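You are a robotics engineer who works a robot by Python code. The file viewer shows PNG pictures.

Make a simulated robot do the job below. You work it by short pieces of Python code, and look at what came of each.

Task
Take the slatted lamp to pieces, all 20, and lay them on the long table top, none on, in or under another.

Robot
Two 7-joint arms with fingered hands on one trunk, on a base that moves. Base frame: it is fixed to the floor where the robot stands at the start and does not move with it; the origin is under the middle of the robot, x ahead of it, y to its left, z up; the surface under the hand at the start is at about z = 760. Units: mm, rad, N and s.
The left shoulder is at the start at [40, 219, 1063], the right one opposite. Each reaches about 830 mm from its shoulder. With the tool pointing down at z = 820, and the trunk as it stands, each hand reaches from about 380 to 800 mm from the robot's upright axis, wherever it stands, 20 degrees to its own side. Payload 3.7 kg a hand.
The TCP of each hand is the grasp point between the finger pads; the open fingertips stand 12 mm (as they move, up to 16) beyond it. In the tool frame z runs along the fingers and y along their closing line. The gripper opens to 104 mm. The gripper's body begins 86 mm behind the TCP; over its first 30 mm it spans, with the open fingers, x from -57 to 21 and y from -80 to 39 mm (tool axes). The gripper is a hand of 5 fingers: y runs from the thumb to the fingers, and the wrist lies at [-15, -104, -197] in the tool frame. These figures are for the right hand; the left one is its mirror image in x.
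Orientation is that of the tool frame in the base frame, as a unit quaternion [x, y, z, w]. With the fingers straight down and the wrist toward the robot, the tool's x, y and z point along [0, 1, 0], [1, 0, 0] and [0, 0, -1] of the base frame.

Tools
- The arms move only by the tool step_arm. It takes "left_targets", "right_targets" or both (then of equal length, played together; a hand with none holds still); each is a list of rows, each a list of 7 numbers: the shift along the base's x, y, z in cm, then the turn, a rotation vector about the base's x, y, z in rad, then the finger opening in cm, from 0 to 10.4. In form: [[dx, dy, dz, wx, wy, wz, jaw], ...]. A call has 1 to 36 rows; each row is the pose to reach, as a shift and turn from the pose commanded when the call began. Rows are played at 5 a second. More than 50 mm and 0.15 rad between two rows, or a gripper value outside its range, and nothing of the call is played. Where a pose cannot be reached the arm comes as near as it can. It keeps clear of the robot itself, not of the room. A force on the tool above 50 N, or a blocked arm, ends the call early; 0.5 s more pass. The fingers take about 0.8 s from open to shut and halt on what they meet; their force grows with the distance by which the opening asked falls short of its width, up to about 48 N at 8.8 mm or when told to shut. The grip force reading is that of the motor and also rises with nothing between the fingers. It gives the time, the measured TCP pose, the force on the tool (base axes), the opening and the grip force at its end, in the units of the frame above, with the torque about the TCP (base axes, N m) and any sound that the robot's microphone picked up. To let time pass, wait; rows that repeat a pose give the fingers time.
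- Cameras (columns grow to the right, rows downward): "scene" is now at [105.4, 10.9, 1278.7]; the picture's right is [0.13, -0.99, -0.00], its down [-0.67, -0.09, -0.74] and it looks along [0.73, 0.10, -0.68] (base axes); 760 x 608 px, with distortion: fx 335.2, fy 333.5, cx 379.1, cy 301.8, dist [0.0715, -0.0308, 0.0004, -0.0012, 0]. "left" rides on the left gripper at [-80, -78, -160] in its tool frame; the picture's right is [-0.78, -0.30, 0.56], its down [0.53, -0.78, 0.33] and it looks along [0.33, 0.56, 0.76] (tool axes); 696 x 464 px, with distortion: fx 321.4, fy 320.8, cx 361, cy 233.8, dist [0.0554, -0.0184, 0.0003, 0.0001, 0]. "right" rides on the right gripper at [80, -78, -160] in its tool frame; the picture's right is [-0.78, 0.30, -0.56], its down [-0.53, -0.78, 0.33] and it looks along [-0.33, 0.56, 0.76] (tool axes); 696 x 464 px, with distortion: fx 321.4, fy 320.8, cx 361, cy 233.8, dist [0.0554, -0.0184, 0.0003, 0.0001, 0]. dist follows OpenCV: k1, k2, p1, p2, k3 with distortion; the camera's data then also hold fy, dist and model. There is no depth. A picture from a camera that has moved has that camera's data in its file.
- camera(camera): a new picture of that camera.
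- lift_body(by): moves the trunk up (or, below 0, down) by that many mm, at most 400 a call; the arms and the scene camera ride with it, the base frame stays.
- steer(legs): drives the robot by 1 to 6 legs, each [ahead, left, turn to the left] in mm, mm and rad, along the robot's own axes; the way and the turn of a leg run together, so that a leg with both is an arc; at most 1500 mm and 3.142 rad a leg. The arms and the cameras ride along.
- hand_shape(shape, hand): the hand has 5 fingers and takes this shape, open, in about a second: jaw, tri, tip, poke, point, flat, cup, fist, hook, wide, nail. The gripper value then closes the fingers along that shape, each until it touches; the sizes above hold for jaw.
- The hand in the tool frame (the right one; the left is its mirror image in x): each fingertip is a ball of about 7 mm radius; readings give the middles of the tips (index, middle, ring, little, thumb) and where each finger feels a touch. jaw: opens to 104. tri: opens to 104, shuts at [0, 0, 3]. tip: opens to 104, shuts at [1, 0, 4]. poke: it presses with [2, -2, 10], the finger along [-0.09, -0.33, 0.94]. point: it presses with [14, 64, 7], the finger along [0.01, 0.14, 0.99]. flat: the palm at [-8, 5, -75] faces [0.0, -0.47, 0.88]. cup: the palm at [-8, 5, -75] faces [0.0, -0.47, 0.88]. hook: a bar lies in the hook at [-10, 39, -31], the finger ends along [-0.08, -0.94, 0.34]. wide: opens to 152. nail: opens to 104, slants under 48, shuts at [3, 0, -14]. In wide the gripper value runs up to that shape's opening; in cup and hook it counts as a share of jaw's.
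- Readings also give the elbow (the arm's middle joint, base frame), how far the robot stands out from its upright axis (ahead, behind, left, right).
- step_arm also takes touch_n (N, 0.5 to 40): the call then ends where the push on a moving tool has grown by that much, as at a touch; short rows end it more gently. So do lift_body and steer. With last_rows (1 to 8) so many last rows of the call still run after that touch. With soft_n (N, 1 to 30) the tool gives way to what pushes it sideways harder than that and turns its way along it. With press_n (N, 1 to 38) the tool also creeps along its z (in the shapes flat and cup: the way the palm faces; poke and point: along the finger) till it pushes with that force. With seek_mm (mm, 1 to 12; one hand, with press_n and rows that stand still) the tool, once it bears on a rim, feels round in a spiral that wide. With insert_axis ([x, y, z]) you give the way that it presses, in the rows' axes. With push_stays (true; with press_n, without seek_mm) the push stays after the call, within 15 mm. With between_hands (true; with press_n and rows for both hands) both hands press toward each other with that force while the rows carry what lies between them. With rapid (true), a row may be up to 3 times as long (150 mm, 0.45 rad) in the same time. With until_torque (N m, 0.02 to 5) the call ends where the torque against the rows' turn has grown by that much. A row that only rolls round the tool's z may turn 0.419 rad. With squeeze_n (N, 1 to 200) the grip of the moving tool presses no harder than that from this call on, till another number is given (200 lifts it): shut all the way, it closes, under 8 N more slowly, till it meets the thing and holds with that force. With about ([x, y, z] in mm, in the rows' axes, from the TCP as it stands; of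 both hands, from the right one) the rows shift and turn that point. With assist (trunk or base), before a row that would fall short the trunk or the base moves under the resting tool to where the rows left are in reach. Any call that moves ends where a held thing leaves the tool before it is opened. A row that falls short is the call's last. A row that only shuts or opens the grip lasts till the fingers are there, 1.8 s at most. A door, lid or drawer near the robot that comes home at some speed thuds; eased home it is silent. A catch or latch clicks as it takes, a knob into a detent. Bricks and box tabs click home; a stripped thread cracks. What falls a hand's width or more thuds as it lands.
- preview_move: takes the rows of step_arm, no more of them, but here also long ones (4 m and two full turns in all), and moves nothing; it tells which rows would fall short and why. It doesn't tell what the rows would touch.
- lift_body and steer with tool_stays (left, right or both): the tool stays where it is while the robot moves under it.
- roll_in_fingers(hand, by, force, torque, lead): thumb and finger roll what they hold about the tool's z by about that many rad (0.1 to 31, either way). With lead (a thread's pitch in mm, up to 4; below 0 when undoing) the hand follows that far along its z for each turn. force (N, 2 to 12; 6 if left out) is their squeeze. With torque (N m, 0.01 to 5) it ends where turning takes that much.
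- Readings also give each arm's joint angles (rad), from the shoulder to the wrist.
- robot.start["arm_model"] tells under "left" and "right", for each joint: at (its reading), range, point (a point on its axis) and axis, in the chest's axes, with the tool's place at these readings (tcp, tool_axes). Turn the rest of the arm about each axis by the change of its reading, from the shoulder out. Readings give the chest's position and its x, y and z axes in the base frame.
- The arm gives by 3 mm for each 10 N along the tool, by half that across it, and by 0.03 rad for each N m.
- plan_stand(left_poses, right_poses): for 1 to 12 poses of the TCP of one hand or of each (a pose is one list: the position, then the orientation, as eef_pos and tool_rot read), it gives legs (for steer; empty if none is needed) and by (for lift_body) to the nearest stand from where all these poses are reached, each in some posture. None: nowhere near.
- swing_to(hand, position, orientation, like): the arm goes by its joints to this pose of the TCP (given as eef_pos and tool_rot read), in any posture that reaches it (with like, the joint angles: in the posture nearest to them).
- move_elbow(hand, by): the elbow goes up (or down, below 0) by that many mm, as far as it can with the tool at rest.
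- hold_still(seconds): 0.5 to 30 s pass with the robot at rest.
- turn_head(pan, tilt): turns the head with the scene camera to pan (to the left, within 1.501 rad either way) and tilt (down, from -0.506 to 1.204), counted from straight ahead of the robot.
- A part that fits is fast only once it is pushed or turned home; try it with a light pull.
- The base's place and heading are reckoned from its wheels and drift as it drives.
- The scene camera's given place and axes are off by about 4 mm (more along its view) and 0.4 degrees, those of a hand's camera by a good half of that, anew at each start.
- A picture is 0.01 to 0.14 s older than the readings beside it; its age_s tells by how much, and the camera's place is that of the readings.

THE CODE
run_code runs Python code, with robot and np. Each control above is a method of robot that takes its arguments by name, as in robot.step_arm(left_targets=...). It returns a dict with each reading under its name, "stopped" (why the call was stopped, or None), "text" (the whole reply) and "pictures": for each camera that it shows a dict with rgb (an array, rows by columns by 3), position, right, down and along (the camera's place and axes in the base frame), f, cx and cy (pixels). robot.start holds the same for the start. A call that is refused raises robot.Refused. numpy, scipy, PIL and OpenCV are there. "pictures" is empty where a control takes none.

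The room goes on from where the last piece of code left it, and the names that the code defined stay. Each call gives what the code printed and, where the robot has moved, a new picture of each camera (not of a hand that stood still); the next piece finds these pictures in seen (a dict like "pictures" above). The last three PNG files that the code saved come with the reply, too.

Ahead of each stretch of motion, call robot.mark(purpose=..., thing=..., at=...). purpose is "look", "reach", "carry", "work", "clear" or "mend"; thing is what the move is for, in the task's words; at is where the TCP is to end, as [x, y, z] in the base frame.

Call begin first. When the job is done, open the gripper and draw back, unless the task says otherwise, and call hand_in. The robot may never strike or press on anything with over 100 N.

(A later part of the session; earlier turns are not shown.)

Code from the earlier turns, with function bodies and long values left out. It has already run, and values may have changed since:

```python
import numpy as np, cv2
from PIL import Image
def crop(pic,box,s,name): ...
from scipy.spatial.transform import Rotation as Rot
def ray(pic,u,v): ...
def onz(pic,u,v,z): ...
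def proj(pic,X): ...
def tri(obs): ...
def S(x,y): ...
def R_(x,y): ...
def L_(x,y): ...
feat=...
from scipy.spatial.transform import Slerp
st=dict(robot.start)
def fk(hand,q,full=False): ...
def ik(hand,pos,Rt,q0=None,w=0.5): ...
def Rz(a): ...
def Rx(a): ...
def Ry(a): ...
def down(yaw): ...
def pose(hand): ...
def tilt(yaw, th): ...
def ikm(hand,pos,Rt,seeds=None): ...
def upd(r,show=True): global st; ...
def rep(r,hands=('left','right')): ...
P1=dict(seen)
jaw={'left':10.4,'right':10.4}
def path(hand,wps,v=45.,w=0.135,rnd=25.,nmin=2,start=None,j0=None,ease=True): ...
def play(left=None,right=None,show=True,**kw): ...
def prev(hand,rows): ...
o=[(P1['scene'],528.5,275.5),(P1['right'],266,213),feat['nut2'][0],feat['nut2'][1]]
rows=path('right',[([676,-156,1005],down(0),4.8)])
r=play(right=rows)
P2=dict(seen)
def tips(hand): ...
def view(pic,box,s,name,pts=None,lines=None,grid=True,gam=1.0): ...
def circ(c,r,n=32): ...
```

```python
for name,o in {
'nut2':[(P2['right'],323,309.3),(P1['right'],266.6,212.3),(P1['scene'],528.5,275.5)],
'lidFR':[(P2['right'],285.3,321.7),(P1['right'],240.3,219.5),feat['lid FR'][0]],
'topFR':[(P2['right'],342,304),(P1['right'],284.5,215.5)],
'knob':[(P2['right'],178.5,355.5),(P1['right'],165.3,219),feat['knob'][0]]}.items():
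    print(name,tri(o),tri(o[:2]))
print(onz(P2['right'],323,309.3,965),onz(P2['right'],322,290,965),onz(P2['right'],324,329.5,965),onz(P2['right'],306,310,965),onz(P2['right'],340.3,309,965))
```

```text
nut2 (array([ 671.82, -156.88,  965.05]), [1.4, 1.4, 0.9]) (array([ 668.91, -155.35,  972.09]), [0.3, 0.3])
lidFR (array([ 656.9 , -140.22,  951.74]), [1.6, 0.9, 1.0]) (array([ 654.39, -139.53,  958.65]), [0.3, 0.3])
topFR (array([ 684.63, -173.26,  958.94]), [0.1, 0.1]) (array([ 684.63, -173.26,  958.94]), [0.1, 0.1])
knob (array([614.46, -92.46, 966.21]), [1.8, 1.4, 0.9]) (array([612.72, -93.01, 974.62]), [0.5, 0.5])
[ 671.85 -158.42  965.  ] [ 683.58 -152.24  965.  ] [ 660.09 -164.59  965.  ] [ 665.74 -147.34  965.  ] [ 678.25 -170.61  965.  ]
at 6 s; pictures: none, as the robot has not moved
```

```python
robot.mark(purpose='reach',thing='far nut of the lamp',at=[672,-157.5,961])
r=play(right=path('right',[([672,-157.5,975],down(0),4.2)],v=20))
r=play(right=path('right',[([672,-157.5,960.5],down(0),4.2)],v=5,ease=False),touch_n=2.5)
print(r['right_fingertips'])
```

```text
t 7.4 stopped: None
  right [674.4, -156.9, 972.5] F [0.1, 0.6, 0.3] T [-0.03, 0.04, 0.02] gap 42.7 gf 0.1 q [1.531, 0.703, -1.159, 1.829, -2.077, 1.635, -2.133]
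  | ["right joints allow a turn about the tool's z of: [2.269, -0.698]"]
t 8.7 stopped: stopped in row 3 (right hand): the force on the tool changed by as much as was asked; the commanded pose now lies on the row's line, as far along as the tool got
  right [672.2, -157.3, 965.1] F [0.1, -0.1, 0.5] T [-0.02, 0.02, 0.0] gap 43.2 gf 0.0 q [1.515, 0.717, -1.164, 1.848, -2.084, 1.621, -2.133]
  | ["right joints allow a turn about the tool's z of: [2.269, -0.698]", "stopped in row 3 (right hand): the force on the tool changed by as much as was asked; the commanded pose now lies on the row's line, as far along as the tool got"]
[[-0.2, 28.3, 3.6], [-8.4, -4.5, -46.7], [-24.5, -7.0, -55.5], [-37.2, -8.0, -60.8], [-0.6, -28.6, 3.7]]
at 9 s; pictures: scene, right
```

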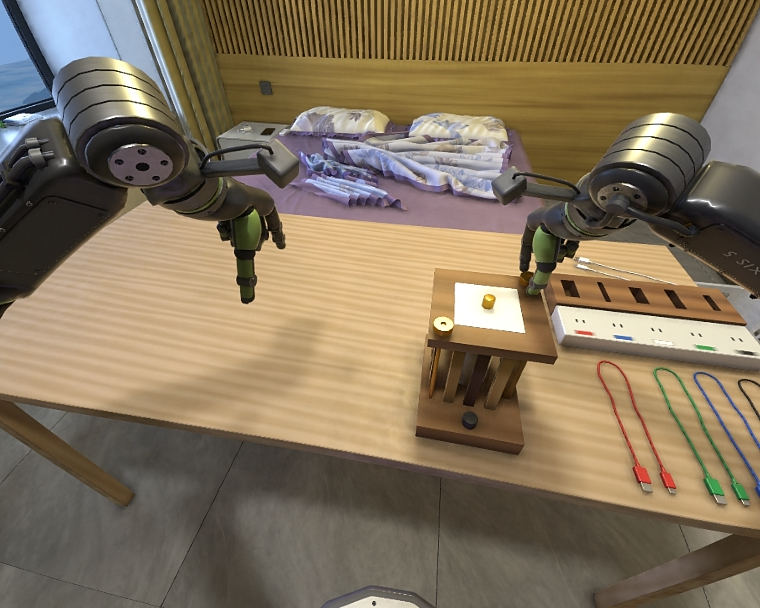

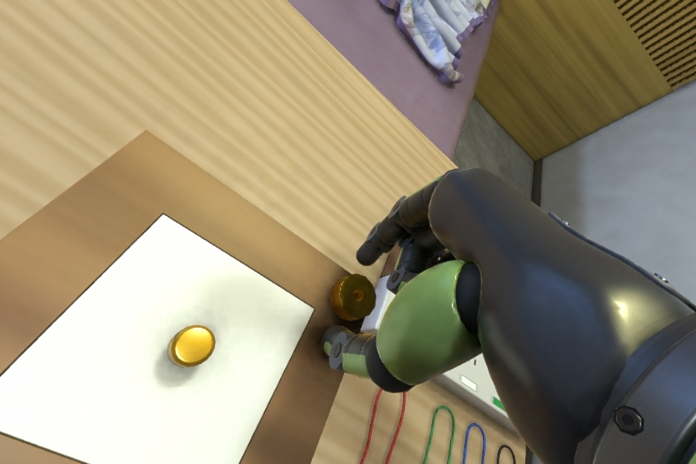

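```python
P3=dict(seen)
view(P3['right'],(290,230,400,380),7,'a.png',pts=tips('right')[[0,4]],lines=[circ([672,-157.5,966],13.2),circ([672,-157.5,954],13.2)],gam=.6)
o=[(P3['right'],356.5,295.5),(P2['right'],323,309.3)]
print(tri(o))
for z in (964,966,968,970): print(z,onz(P3['right'],356.5,295.5,z))
```

```text
(array([ 667.78, -154.93,  974.72]), [0.6, 0.6])
964 [ 672.5  -160.86  964.  ]
966 [ 671.54 -159.84  966.  ]
968 [ 670.58 -158.81  968.  ]
970 [ 669.62 -157.79  970.  ]
at 9 s; pictures: a.png
```

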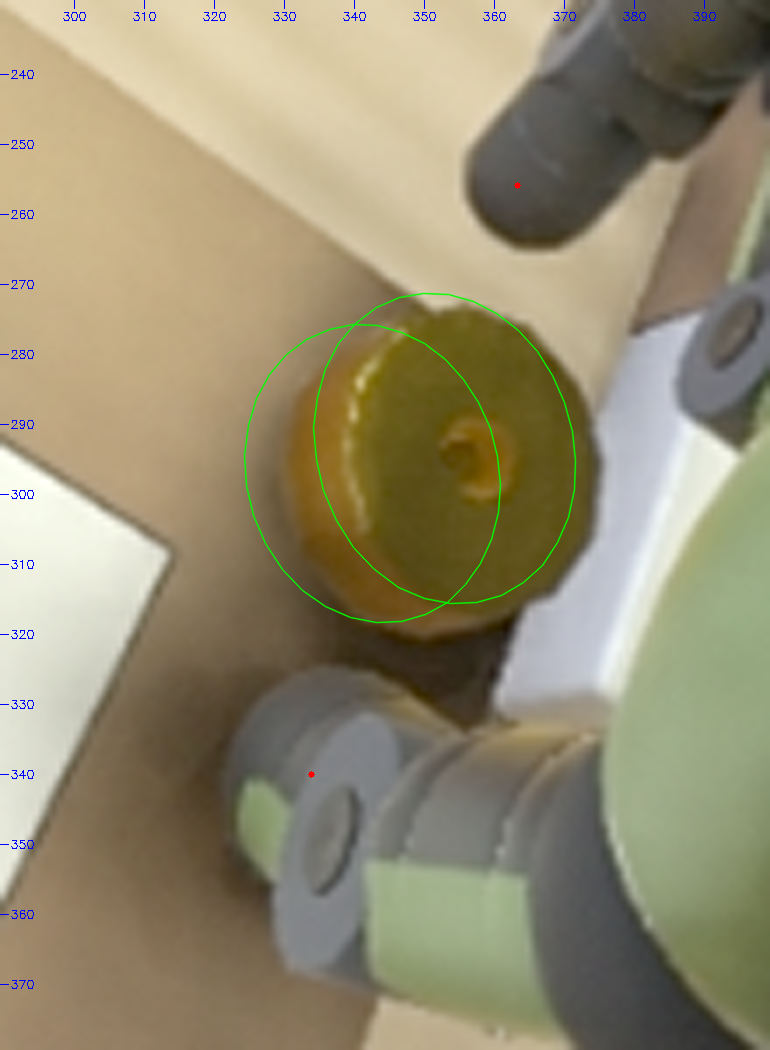

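```python
robot.mark(purpose='work',thing='far nut of the lamp',at=[671.5,-158.3,967])
r=play(right=path('right',[([671.5,-158.3,966],down(0),3.2)],ease=False))
r=upd(robot.roll_in_fingers(hand='right',by=-9.4,lead=-1.0,force=6),False);print(r['text'])
```

```text
t 9.6 stopped: None
  right [672.3, -158.1, 966.3] F [0.3, 0.7, 2.9] T [0.03, 0.05, -0.01] gap 28.4 gf 0.0 q [1.513, 0.719, -1.164, 1.854, -2.093, 1.621, -2.122]
  | ["right joints allow a turn about the tool's z of: [2.269, -0.698]"]
t: 73.3
left_eef_pos: [597.9, 210.5, 1005.9]
left_tool_rot: [0.706, 0.708, 0.0, 0.0]
left_contact_force: [-0.3, -0.2, -0.6]
left_wrist_torque: [-0.01, 0.0, 0.01]
left_finger_gap: 104.0
left_finger_force: 0.0
left_shape: tip
left_fingertips: [[-0.6, 57.9, 2.4], [10.0, -4.0, -46.8], [25.1, -7.5, -55.1], [36.6, -8.0, -60.3], [0.3, -60.5, 2.2]]
left_joint angles: [1.408, 0.86, -0.85, 2.087, 1.157, -1.847, 0.983]
left_elbow: [395.0, 449.0, 1042.5]
right_eef_pos: [668.9, -149.7, 974.9]
right_tool_rot: [0.566, 0.824, 0.002, 0.005]
right_contact_force: [-3.1, 1.0, 0.6]
right_wrist_torque: [0.01, 0.01, -0.03]
right_finger_gap: 13.9
right_finger_force: 6.2
right_shape: tip
right_fingertips: [[1.3, 5.8, 1.2], [-9.0, -2.0, -58.2], [-25.3, -3.8, -64.6], [-36.5, -6.2, -70.2], [2.6, -12.2, 1.6]]
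right_touch: [-, -, -, -, [-0.8, -10.8, 8.1]]
right_joint angles: [1.998, 0.812, -1.782, 1.817, -1.679, 1.082, -2.429]
right_elbow: [394.8, -434.8, 1156.1]
trunk travel left (down, up): [-302.0, 170.0]
robot x, y, heading: [142.0, 2.0, 0.006]
stands out: [576.0, 398.0, 526.0, 506.0]
chest position: [142.5, 0.6, 1064.4]
chest axes: [[1.0, 0.0033, -0.001], [-0.0033, 1.0, -0.0004], [0.001, 0.0004, 1.0]]
head pan, tilt: [0.129, 0.744]
fingers rolled: -8.727
strokes: 6
stopped: it has come off its thread and is still held
at 73 s; pictures: scene, right
```

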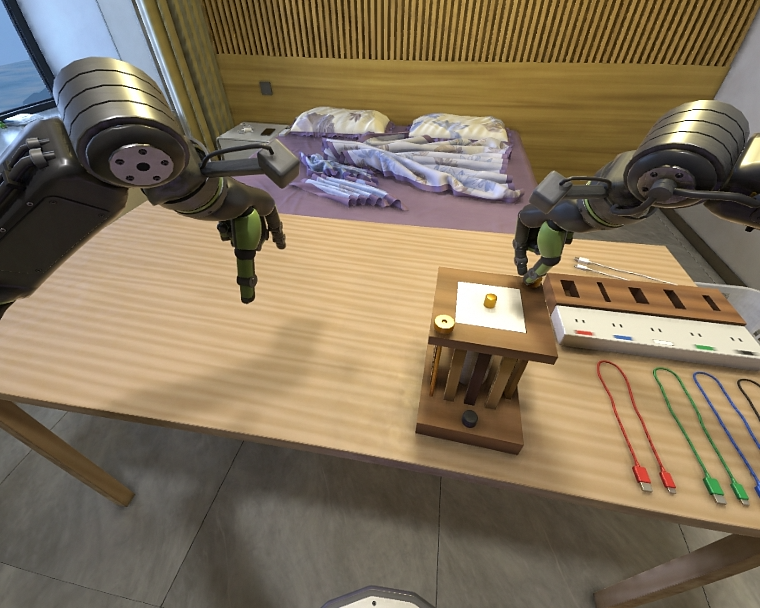

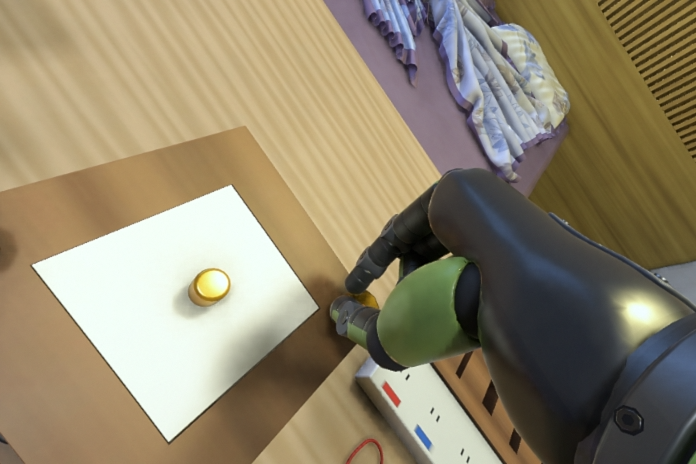

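```python
P4=dict(seen)
view(P4['right'],(290,230,420,380),7,'a.png',pts=tips('right')[[0,4]],gam=.6)
view(P4['scene'],(410,230,580,460),5,'b.png',gam=.8)
view(P3['scene'],(410,230,580,460),5,'c.png',gam=.8)
print(tips('right'))
```

```text
[[ 673.86 -146.41  973.74]
 [ 669.65 -158.68 1033.13]
 [ 673.75 -174.53 1039.61]
 [ 675.47 -185.83 1045.26]
 [ 656.6  -151.66  973.18]]
at 73 s; pictures: a.png, b.png, c.png
```

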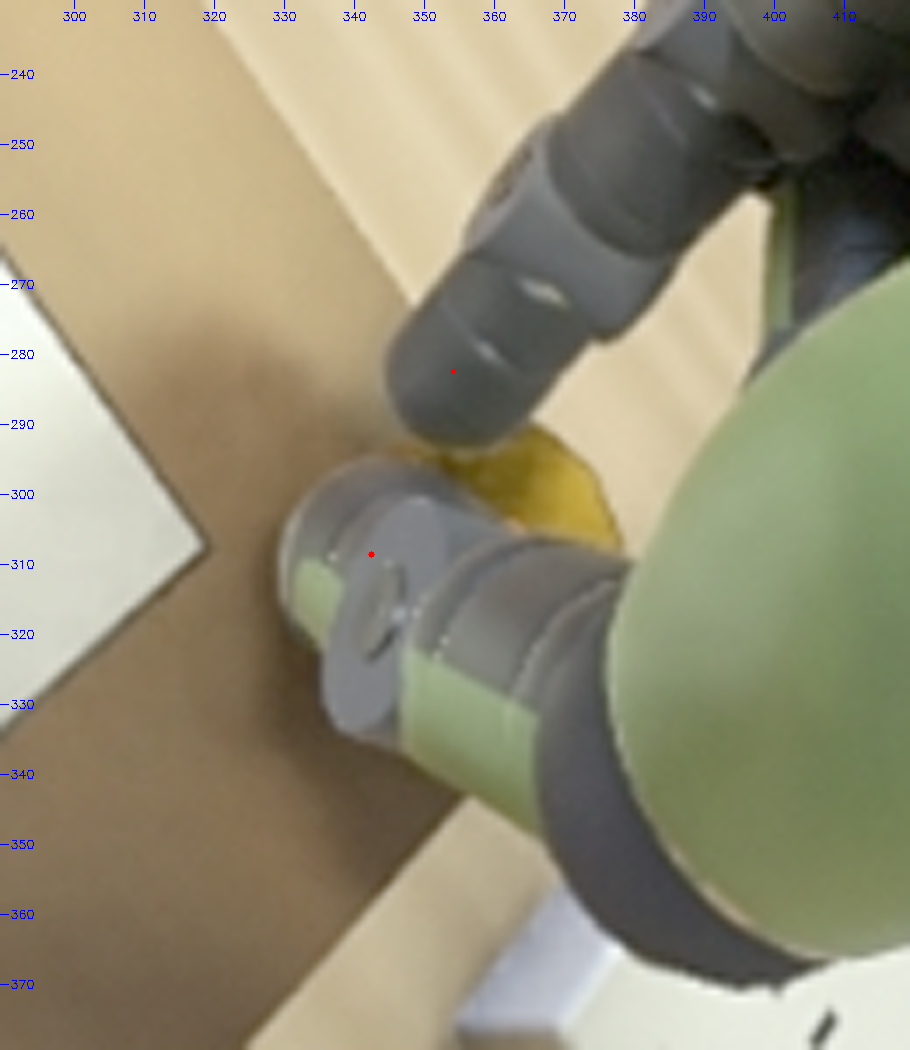

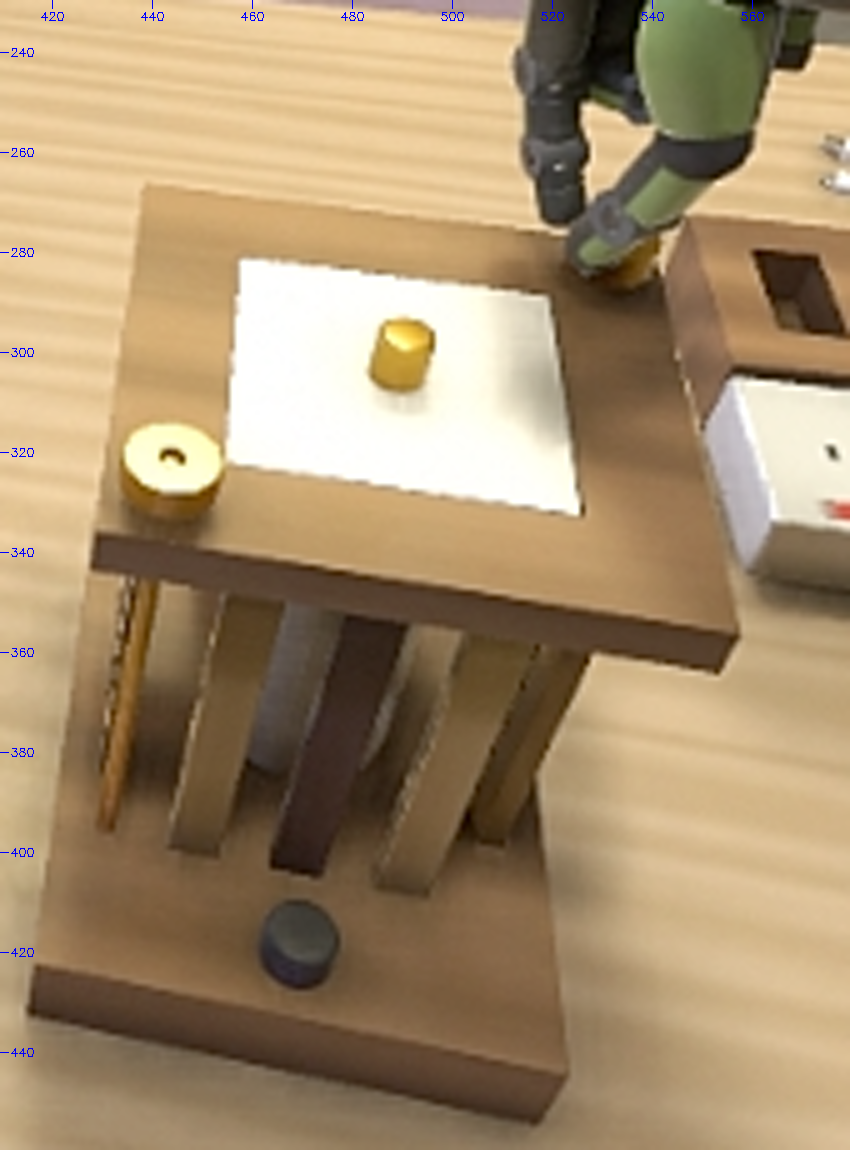

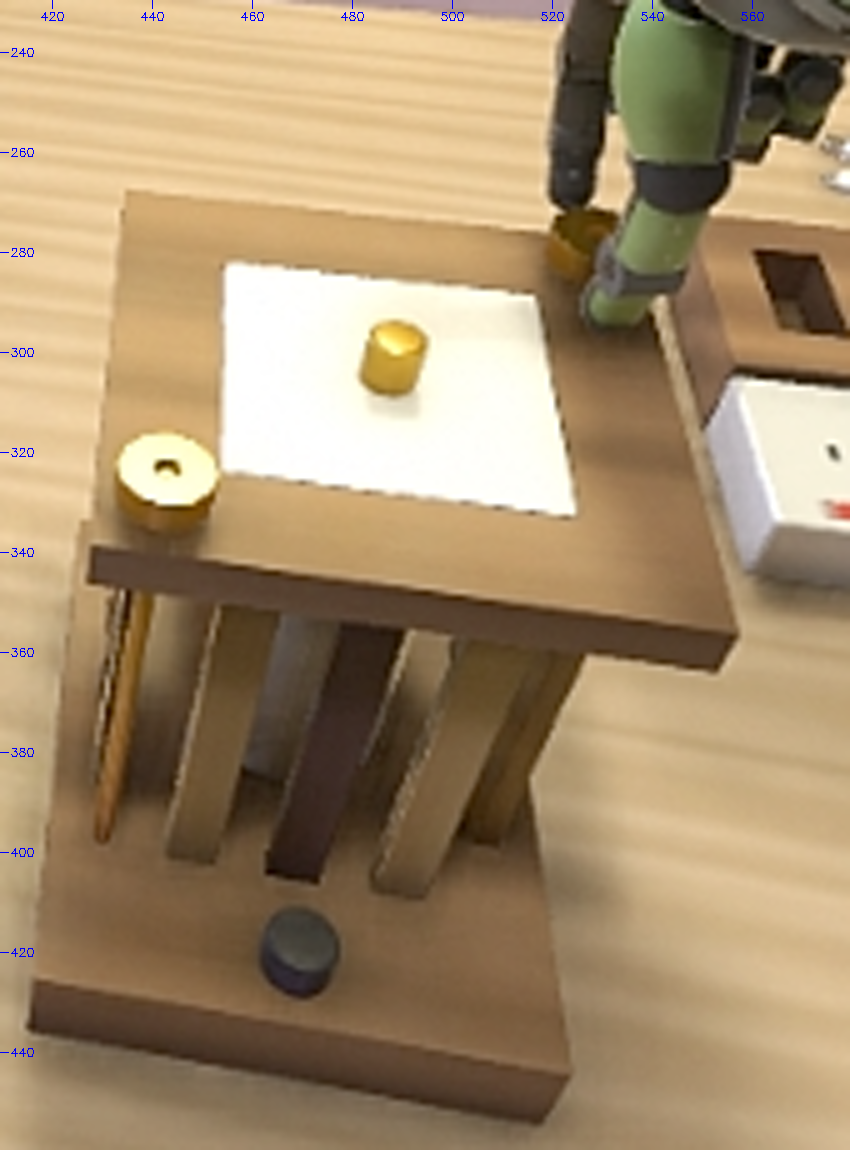

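```python
cmd={'left':None,'right':None}
def cpose(hand): return cmd[hand] if cmd[hand] is not None else pose(hand)
_path=path
def path(hand,wps,**k):
    k.setdefault('start',cpose(hand)); return _path(hand,wps,**k)
_play=play
def play(left=None,right=None,show=True,**kw):
    s={h:cpose(h) for h in cmd}
    r=_play(left,right,show,**kw)
    for h,rows in(('left',left),('right',right)):
        if rows:
            if r['stopped'] or any(k in kw for k in('press_n','soft_n','about')): cmd[h]=None
            else: cmd[h]=(s[h][0]+10*np.array(rows[-1][:3]),Rot.from_rotvec(rows[-1][3:6]).as_matrix()@s[h][1])
            if cmd[h] is not None:
                p,Rt=pose(h); print('   cmd',cmd[h][0],'err',p-cmd[h][0],'rot err',np.round(Rot.from_matrix(Rt@cmd[h][1].T).as_rotvec(),3).tolist())
    return r
jaw['right']=1.4
robot.mark(purpose='mend',thing='far nut of the lamp',at=[671,-161,980])
p,Rt=pose('right')
r=play(right=path('right',[(p+[0,0,5],None,3.0),([671,-161,980],down(10),4.4)],v=8,w=.06))
P5=None
```

```text
t 74.9 stopped: None
  right [671.8, -161.9, 980.2] F [-0.2, -1.2, 0.4] T [-0.01, 0.02, 0.01] gap 43.5 gf 0.1 q [2.028, 0.796, -1.798, 1.826, -1.742, 1.173, -2.211]
  | ["right joints allow a turn about the tool's z of: [2.443, -0.524]"]
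   cmd [ 671. -161.  980.] err [ 0.8 -0.9  0.2] rot err [0.004, 0.002, -0.008]
at 75 s; pictures: scene, right
```

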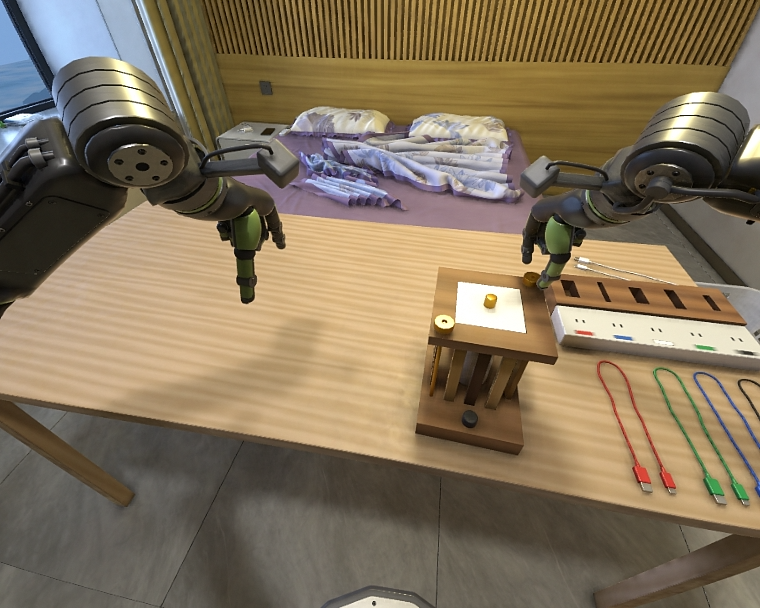

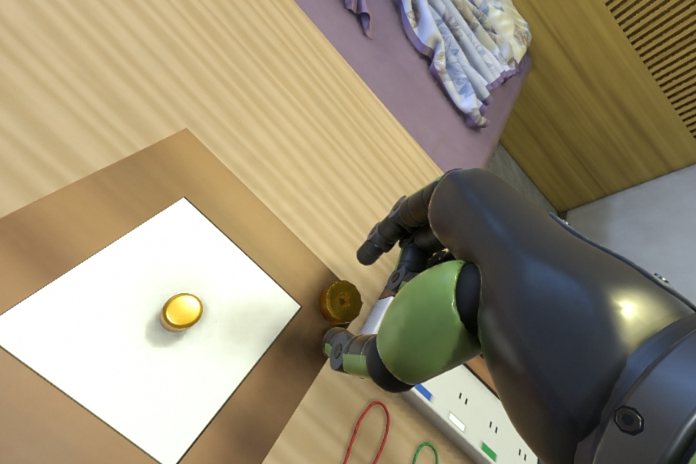

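```python
P5=dict(seen)
view(P5['right'],(285,260,385,345),10,'a.png',gam=.55)
view(P3['right'],(300,255,400,340),10,'b.png',gam=.55)
view(P5['scene'],(500,255,570,305),14,'c.png',gam=.7)
```

```text
at 75 s; pictures: a.png, b.png, c.png
```

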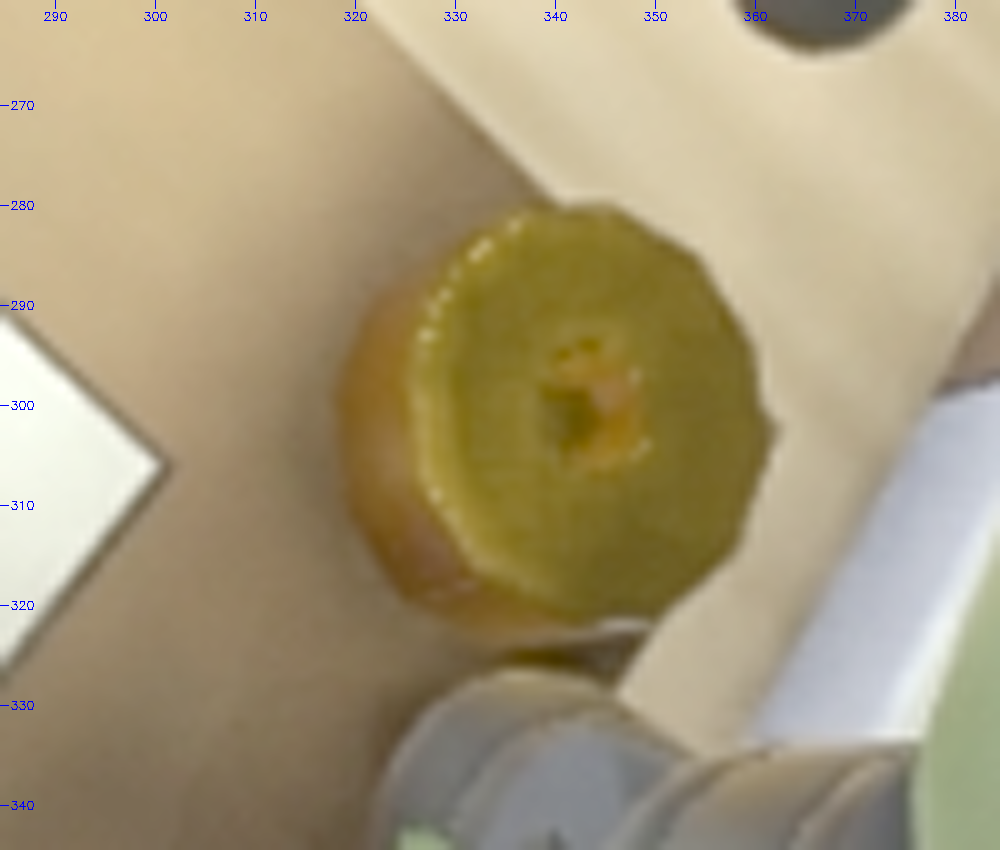

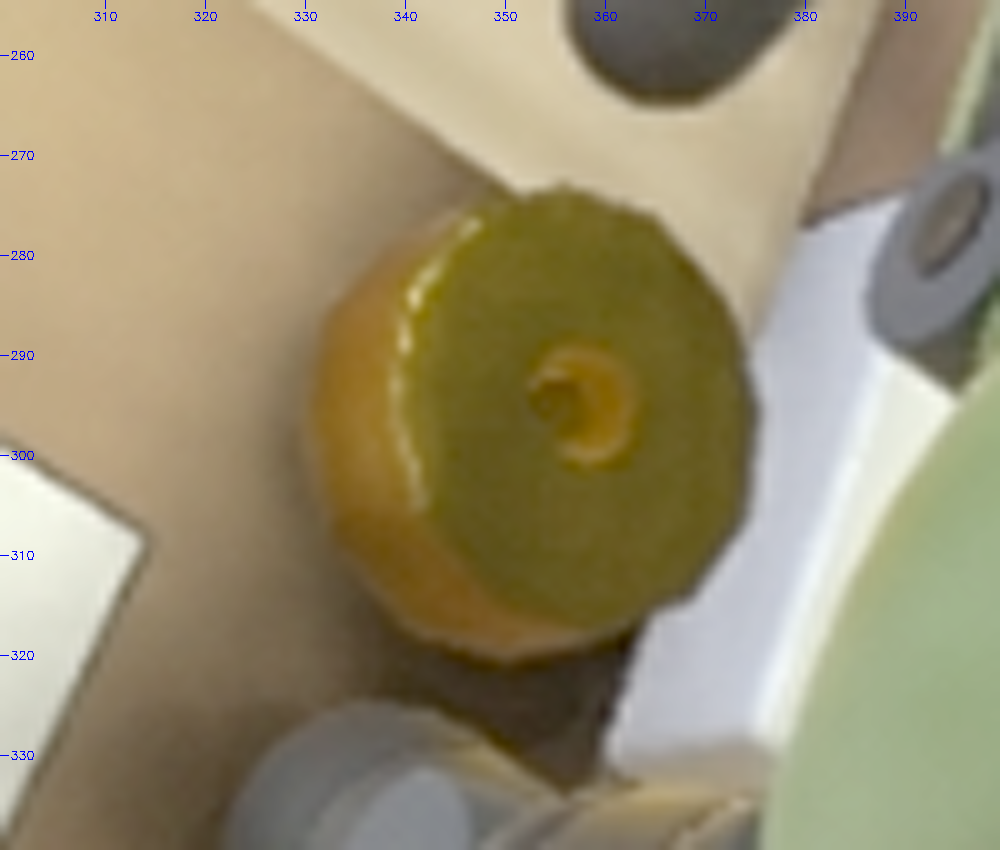

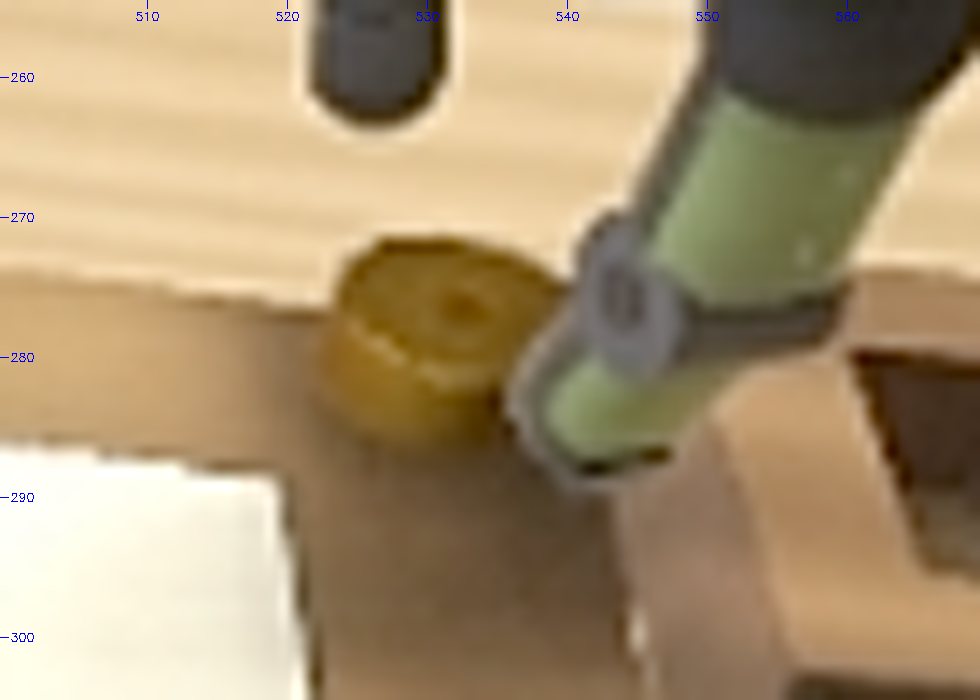

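```python
for z in (966,967,968): print(z,onz(P5['right'],343.3-1.5,300.7,z))
c=onz(P5['right'],343.3-1.5,300.7,967)
robot.mark(purpose='mend',thing='far nut of the lamp',at=[c[0],c[1],965])
r=play(right=path('right',[([c[0],c[1],971],down(10),4.0),([c[0],c[1],965],down(10),3.8)],v=5,rnd=3))
r=play(right=[[0,0,0,0,0,0,0.]]*2,squeeze_n=8)
print(r['right_fingertips'],r.get('right_touch'))
```

```text
966 [ 670.63 -162.23  966.  ]
967 [ 670.12 -161.85  967.  ]
968 [ 669.61 -161.47  968.  ]
t 76.3 stopped: None
  right [671.8, -164.5, 967.6] F [-0.1, 0.1, 2.8] T [0.02, 0.01, -0.03] gap 39.0 gf 0.1 q [2.004, 0.806, -1.808, 1.843, -1.775, 1.152, -2.194]
  | ["right joints allow a turn about the tool's z of: [2.443, -0.524]"]
   cmd [ 670.12 -161.85  965.  ] err [ 1.68 -2.65  2.6 ] rot err [0.004, -0.001, -0.008]
t 78.2 stopped: None
  right [670.8, -163.5, 964.7] F [-2.1, -1.2, 1.8] T [0.01, 0.04, 0.02] gap 18.9 gf 7.5 q [2.004, 0.808, -1.808, 1.845, -1.773, 1.154, -2.194]
  | ["right joints allow a turn about the tool's z of: [2.443, -0.524]"]
   cmd [ 670.12 -161.85  965.  ] err [ 0.68 -1.65 -0.3 ] rot err [0.004, 0.002, -0.008]
[[0.6, 15.7, 4.2], [-8.9, -2.2, -52.6], [-24.3, -7.4, -61.6], [-37.1, -8.1, -66.9], [-1.1, -18.1, 2.1]] [[0.4, 10.3, 4.5], None, None, None, [0.4, -14.8, 5.1]]
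at 78 s; pictures: scene, right
```

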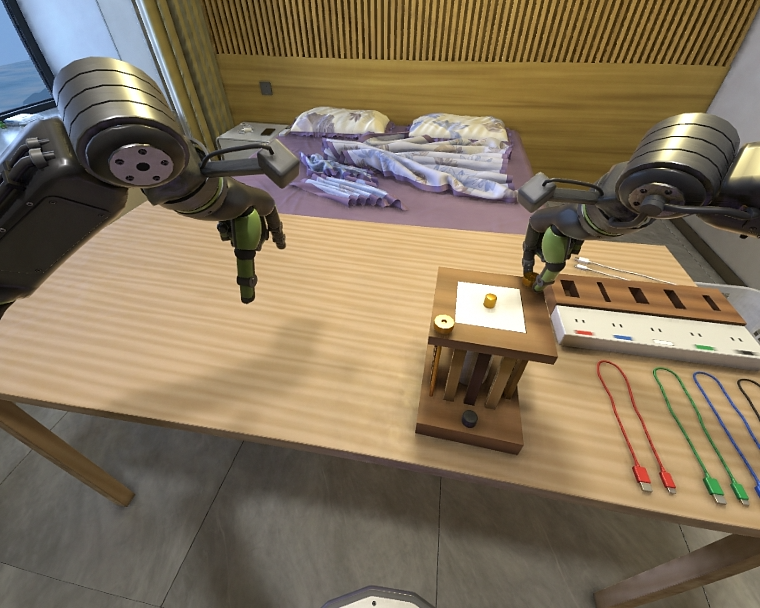

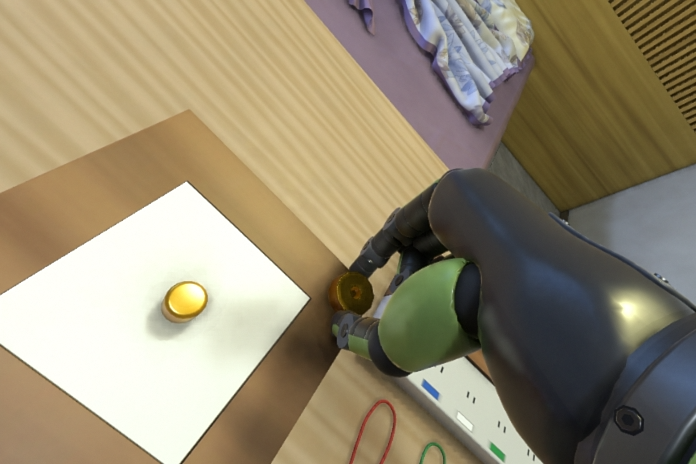

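```python
robot.mark(purpose='work',thing='far nut of the lamp',at=[668.6,-163,967])
r=play(right=[[-.18,.05,0.02,0,0,0,3.0]]*2)
r=upd(robot.roll_in_fingers(hand='right',by=-12.6,lead=-0.7,force=10),False);cmd['right']=None
rep(r,['right']);print(r['text'][-150:],r['right_fingertips'],r.get('right_touch'),r['right_tool_rot'])
```

```text
t 79.1 stopped: None
  right [670.5, -162.9, 965.8] F [0.5, 0.0, -0.2] T [-0.01, 0.0, -0.02] gap 28.7 gf 0.1 q [2.005, 0.81, -1.808, 1.852, -1.777, 1.155, -2.187]
  | ["right joints allow a turn about the tool's z of: [2.618, -0.524]"]
   cmd [ 668.32 -161.35  965.2 ] err [ 2.18 -1.55  0.6 ] rot err [0.004, 0.002, -0.008]
t 100.1 stopped: the grip shut on nothing
  right [673.3, -157.4, 968.8] F [0.0, -0.2, -0.3] T [-0.02, 0.01, 0.02] gap 0.0 gf 9.7 q [2.124, 0.438, -1.99, 1.662, -1.686, 1.625, -1.18]
9], [-0.0033, 1.0, -0.0006], [0.0019, 0.0006, 1.0]]
head pan, tilt: [0.129, 0.744]
fingers rolled: -1.484
strokes: 2
stopped: the grip shut on nothing [[4.4, 3.3, 3.7], [-9.3, -3.9, -54.3], [-25.3, -6.3, -62.9], [-36.1, -6.9, -66.7], [0.3, -6.3, 3.3]] None [0.935, 0.355, 0.0, 0.0]
at 100 s; pictures: scene, right
```

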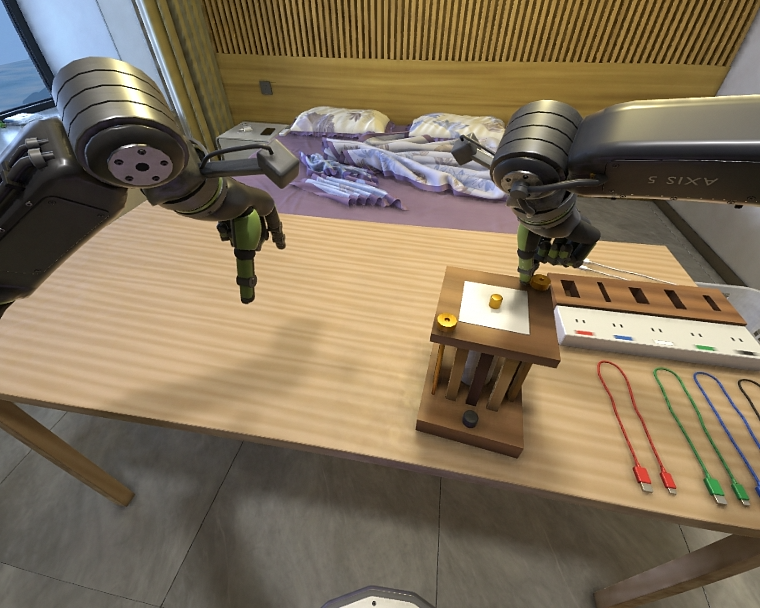

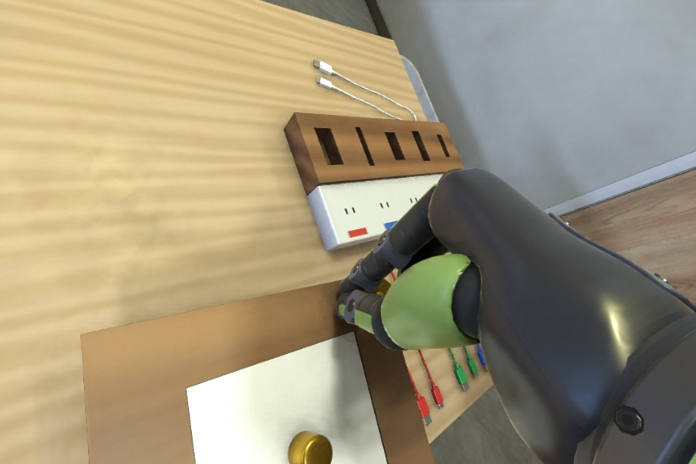

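```python
jaw['right']=0.
robot.mark(purpose='mend',thing='far nut of the lamp',at=[667,-171,990])
p,Rt=pose('right')
r=play(right=path('right',[(p+[0,2,16],None,0.3),([667,-171,990],None,2.)],v=12,rnd=6))
r=upd(robot.hand_shape(shape='tri',hand='right'),False);jaw['right']=10.4
rep(r,['right']);print(r['right_fingertips'],r['right_tool_rot'])
```

```text
t 101.8 stopped: None
  right [667.6, -171.0, 991.0] F [-0.2, -0.4, -0.2] T [-0.01, 0.02, -0.04] gap 18.8 gf 0.0 q [2.166, 0.478, -1.974, 1.677, -1.669, 1.651, -1.222]
  | ["right joints allow a turn about the tool's z of: [1.396, -1.396]"]
   cmd [ 667. -171.  990.] err [0.6 0.  1. ] rot err [0.0, 0.0, 0.002]
t 102.7 stopped: None
  right [667.7, -170.8, 990.7] F [-0.5, -0.1, 0.0] T [0.02, -0.01, 0.02] gap 93.0 gf 0.0 q [2.164, 0.478, -1.974, 1.677, -1.667, 1.651, -1.222]
[[8.9, 57.7, 3.5], [-8.7, 53.6, 3.9], [-24.8, -6.4, -55.0], [-36.7, -8.8, -62.2], [0.2, -58.7, 1.7]] [0.935, 0.356, 0.0, 0.0]
at 103 s; pictures: scene, right
```

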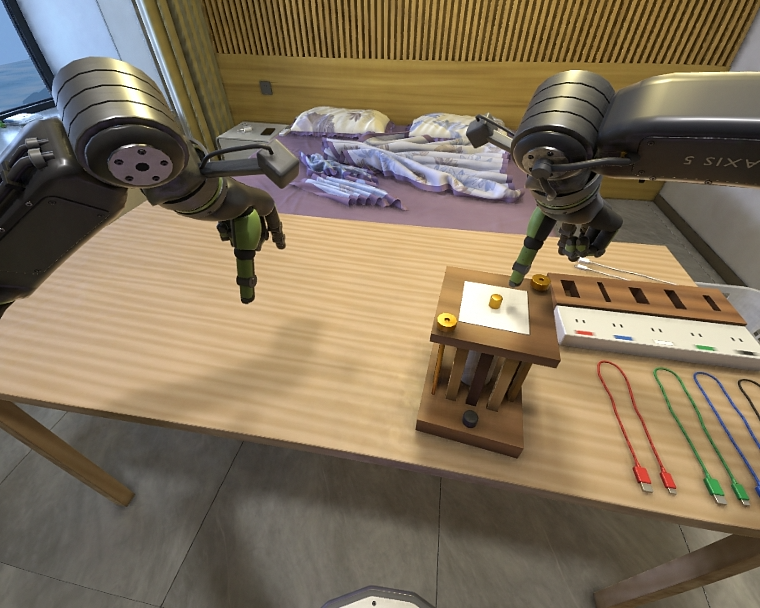

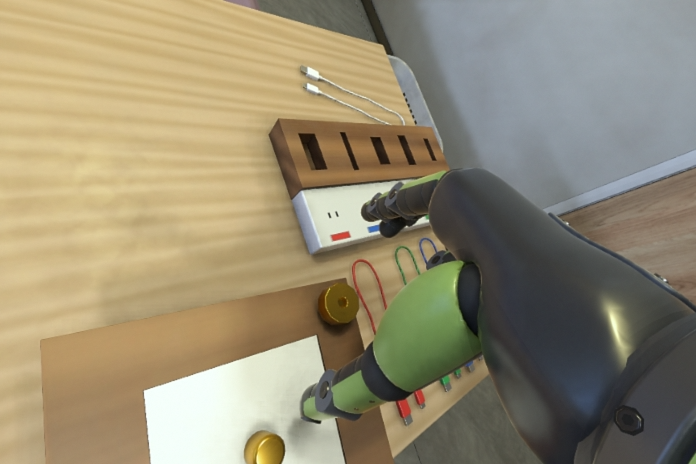

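```python
P6=dict(seen)
view(P6['right'],(285,260,385,345),10,'a.png',gam=.55)
view(P6['scene'],(410,250,580,465),5,'b.png',gam=.8)
```

```text
at 103 s; pictures: a.png, b.png
```

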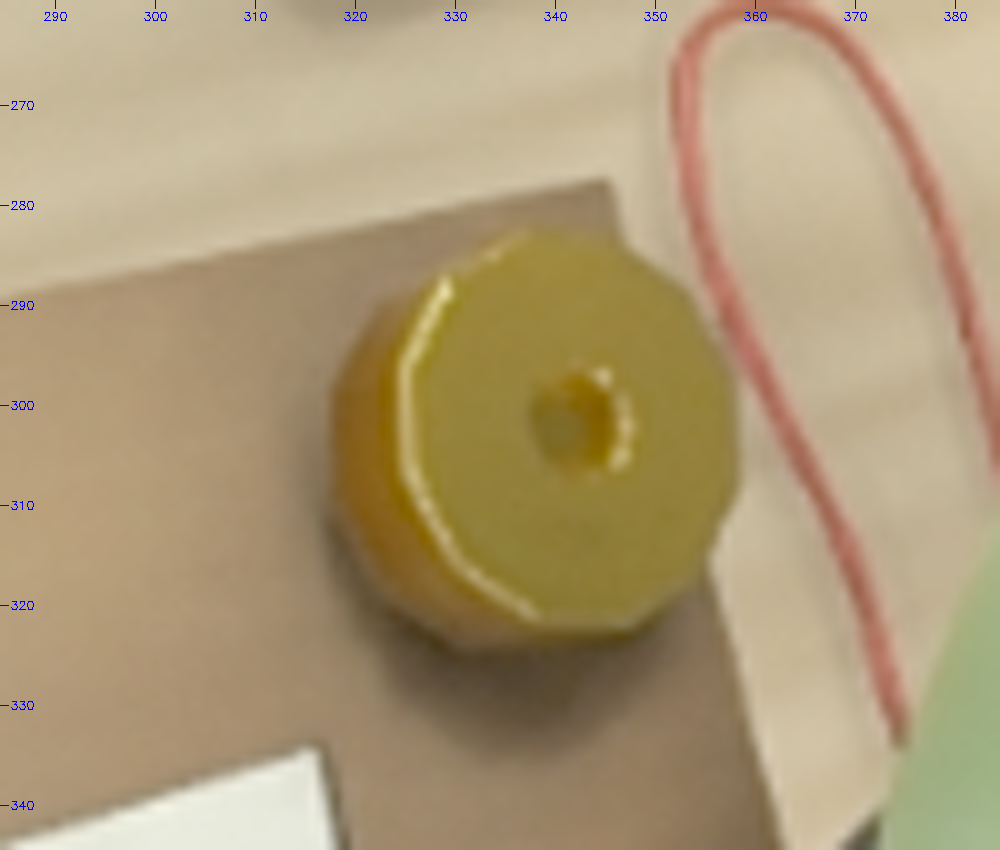

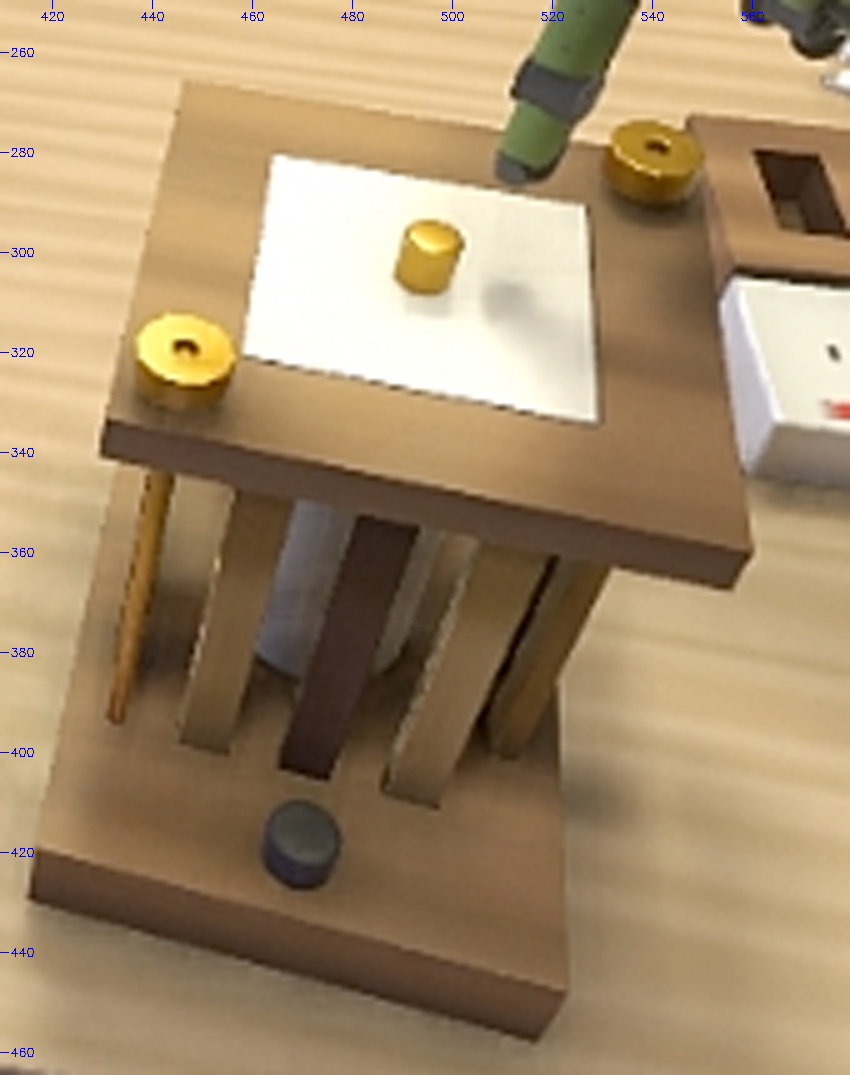

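```python
c=onz(P6['right'],342.3-1.5,301.9,967);print(c,onz(P6['scene'],541,279,966))
robot.mark(purpose='reach',thing='far nut of the lamp',at=[c[0],c[1],965])
r=play(right=path('right',[([c[0],c[1],975],down(-55),4.6),([c[0],c[1],965.5],down(-55),4.0)],v=6,rnd=3,w=.05))
r=play(right=[[0,0,0,0,0,0,0.]]*2,squeeze_n=10)
print(r['right_fingertips'],r.get('right_touch'))
```

```text
[ 664.41 -171.63  967.  ] [ 665.2 -172.4  966. ]
t 104.9 stopped: None
  right [663.8, -171.7, 965.0] F [-0.5, 0.4, 0.3] T [0.0, -0.02, -0.02] gap 40.5 gf 0.0 q [2.124, 0.454, -1.997, 1.679, -1.669, 1.677, -1.086]
  | ["right joints allow a turn about the tool's z of: [1.571, -1.571]"]
   cmd [ 664.41 -171.63  965.5 ] err [-0.61 -0.07 -0.5 ] rot err [-0.003, -0.003, 0.003]
t 106.4 stopped: None
  right [664.1, -171.9, 964.6] F [-0.3, 0.0, -0.2] T [-0.04, 0.02, -0.05] gap 20.1 gf 7.6 q [2.124, 0.454, -1.998, 1.679, -1.669, 1.677, -1.084]
  | ["right joints allow a turn about the tool's z of: [1.571, -1.571]"]
   cmd [ 664.41 -171.63  965.5 ] err [-0.31 -0.27 -0.9 ] rot err [-0.003, -0.003, 0.003]
[[8.6, 15.0, 3.9], [-9.2, 16.2, 3.4], [-25.0, -8.2, -58.7], [-36.2, -8.7, -64.4], [0.4, -18.3, 3.5]] [[7.4, 10.5, 3.9], [-6.9, 10.9, 2.7], None, None, [-1.3, -11.4, 2.5]]
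at 106 s; pictures: scene, right
```

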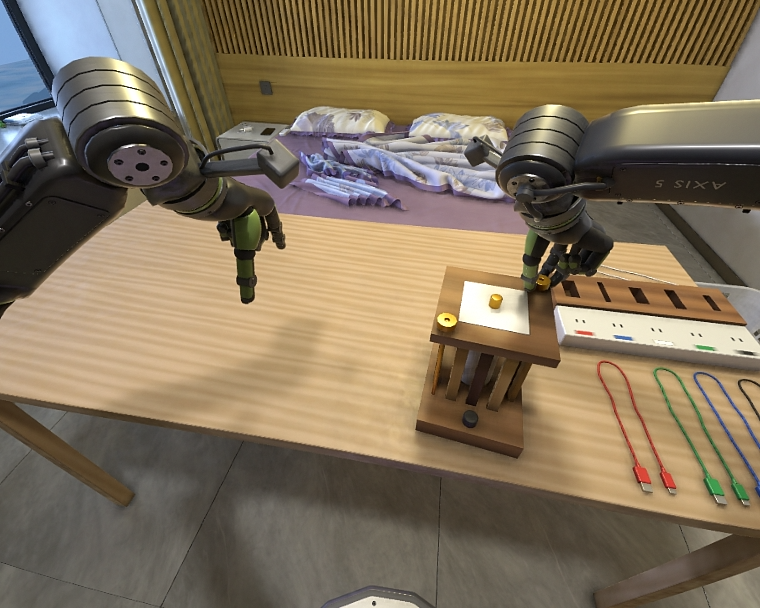

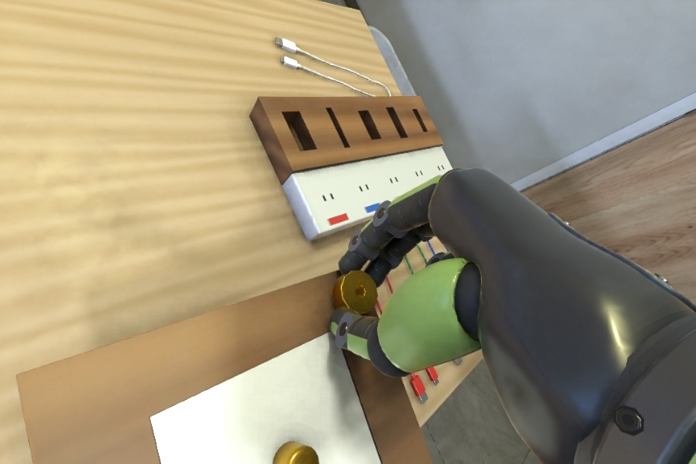

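```python
jaw['right']=0.
P7=dict(seen)
robot.mark(purpose='work',thing='far nut of the lamp',at=[c[0],c[1],966])
r=play(right=path('right',[([c[0],c[1],965.6],down(-12),0)],w=.08))
print(r['right_fingertips'],r.get('right_touch'))
P7b={k:robot.camera(camera=k)['pictures'][k] for k in('scene','right')}
if np.linalg.norm(r['right_contact_force'])<6:
    r=play(right=path('right',[([c[0],c[1],965.8],down(30),0)],w=.08))
    print(r['right_fingertips'],r.get('right_touch'))
view(P7['right'],(310,250,400,335),10,'a.png',gam=.55)
view(P7b['right'],(310,250,400,335),10,'b.png',gam=.55)
```

```text
t 109.2 stopped: None
  right [665.3, -170.5, 966.5] F [1.2, 2.5, -0.3] T [-0.01, -0.02, -0.1] gap 18.5 gf 9.5 q [2.135, 0.709, -1.962, 1.878, -1.813, 1.292, -1.738]
  | ["right joints allow a turn about the tool's z of: [2.269, -0.873]"]
   cmd [ 664.41 -171.63  965.6 ] err [0.89 1.13 0.9 ] rot err [0.0, 0.0, 0.002]
[[9.0, 12.8, 3.4], [-8.7, 15.6, 4.1], [-25.2, -3.3, -66.6], [-37.1, -5.9, -70.3], [2.2, -17.2, 2.2]] [[7.3, 8.9, 4.0], [-7.7, 10.7, 4.7], None, None, [0.4, -10.3, 2.5]]
t 112.2 stopped: None
  right [662.5, -167.1, 965.7] F [-5.3, 6.8, -0.5] T [0.0, 0.01, -0.06] gap 17.2 gf 10.1 q [2.035, 0.88, -1.866, 1.806, -1.525, 0.97, -2.704]
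  | ["right joints allow a turn about the tool's z of: [2.967, -0.175]"]
   cmd [ 664.41 -171.63  965.8 ] err [-1.91  4.53 -0.1 ] rot err [0.005, 0.004, 0.004]
[[9.0, 9.9, 3.1], [-8.4, 16.0, 4.7], [-25.2, -3.3, -66.6], [-37.1, -5.9, -70.3], [4.3, -14.2, 2.2]] [None, [-7.1, 11.6, 3.5], None, None, [0.1, -11.5, 1.9]]
at 112 s; pictures: scene, right, a.png, b.png
```

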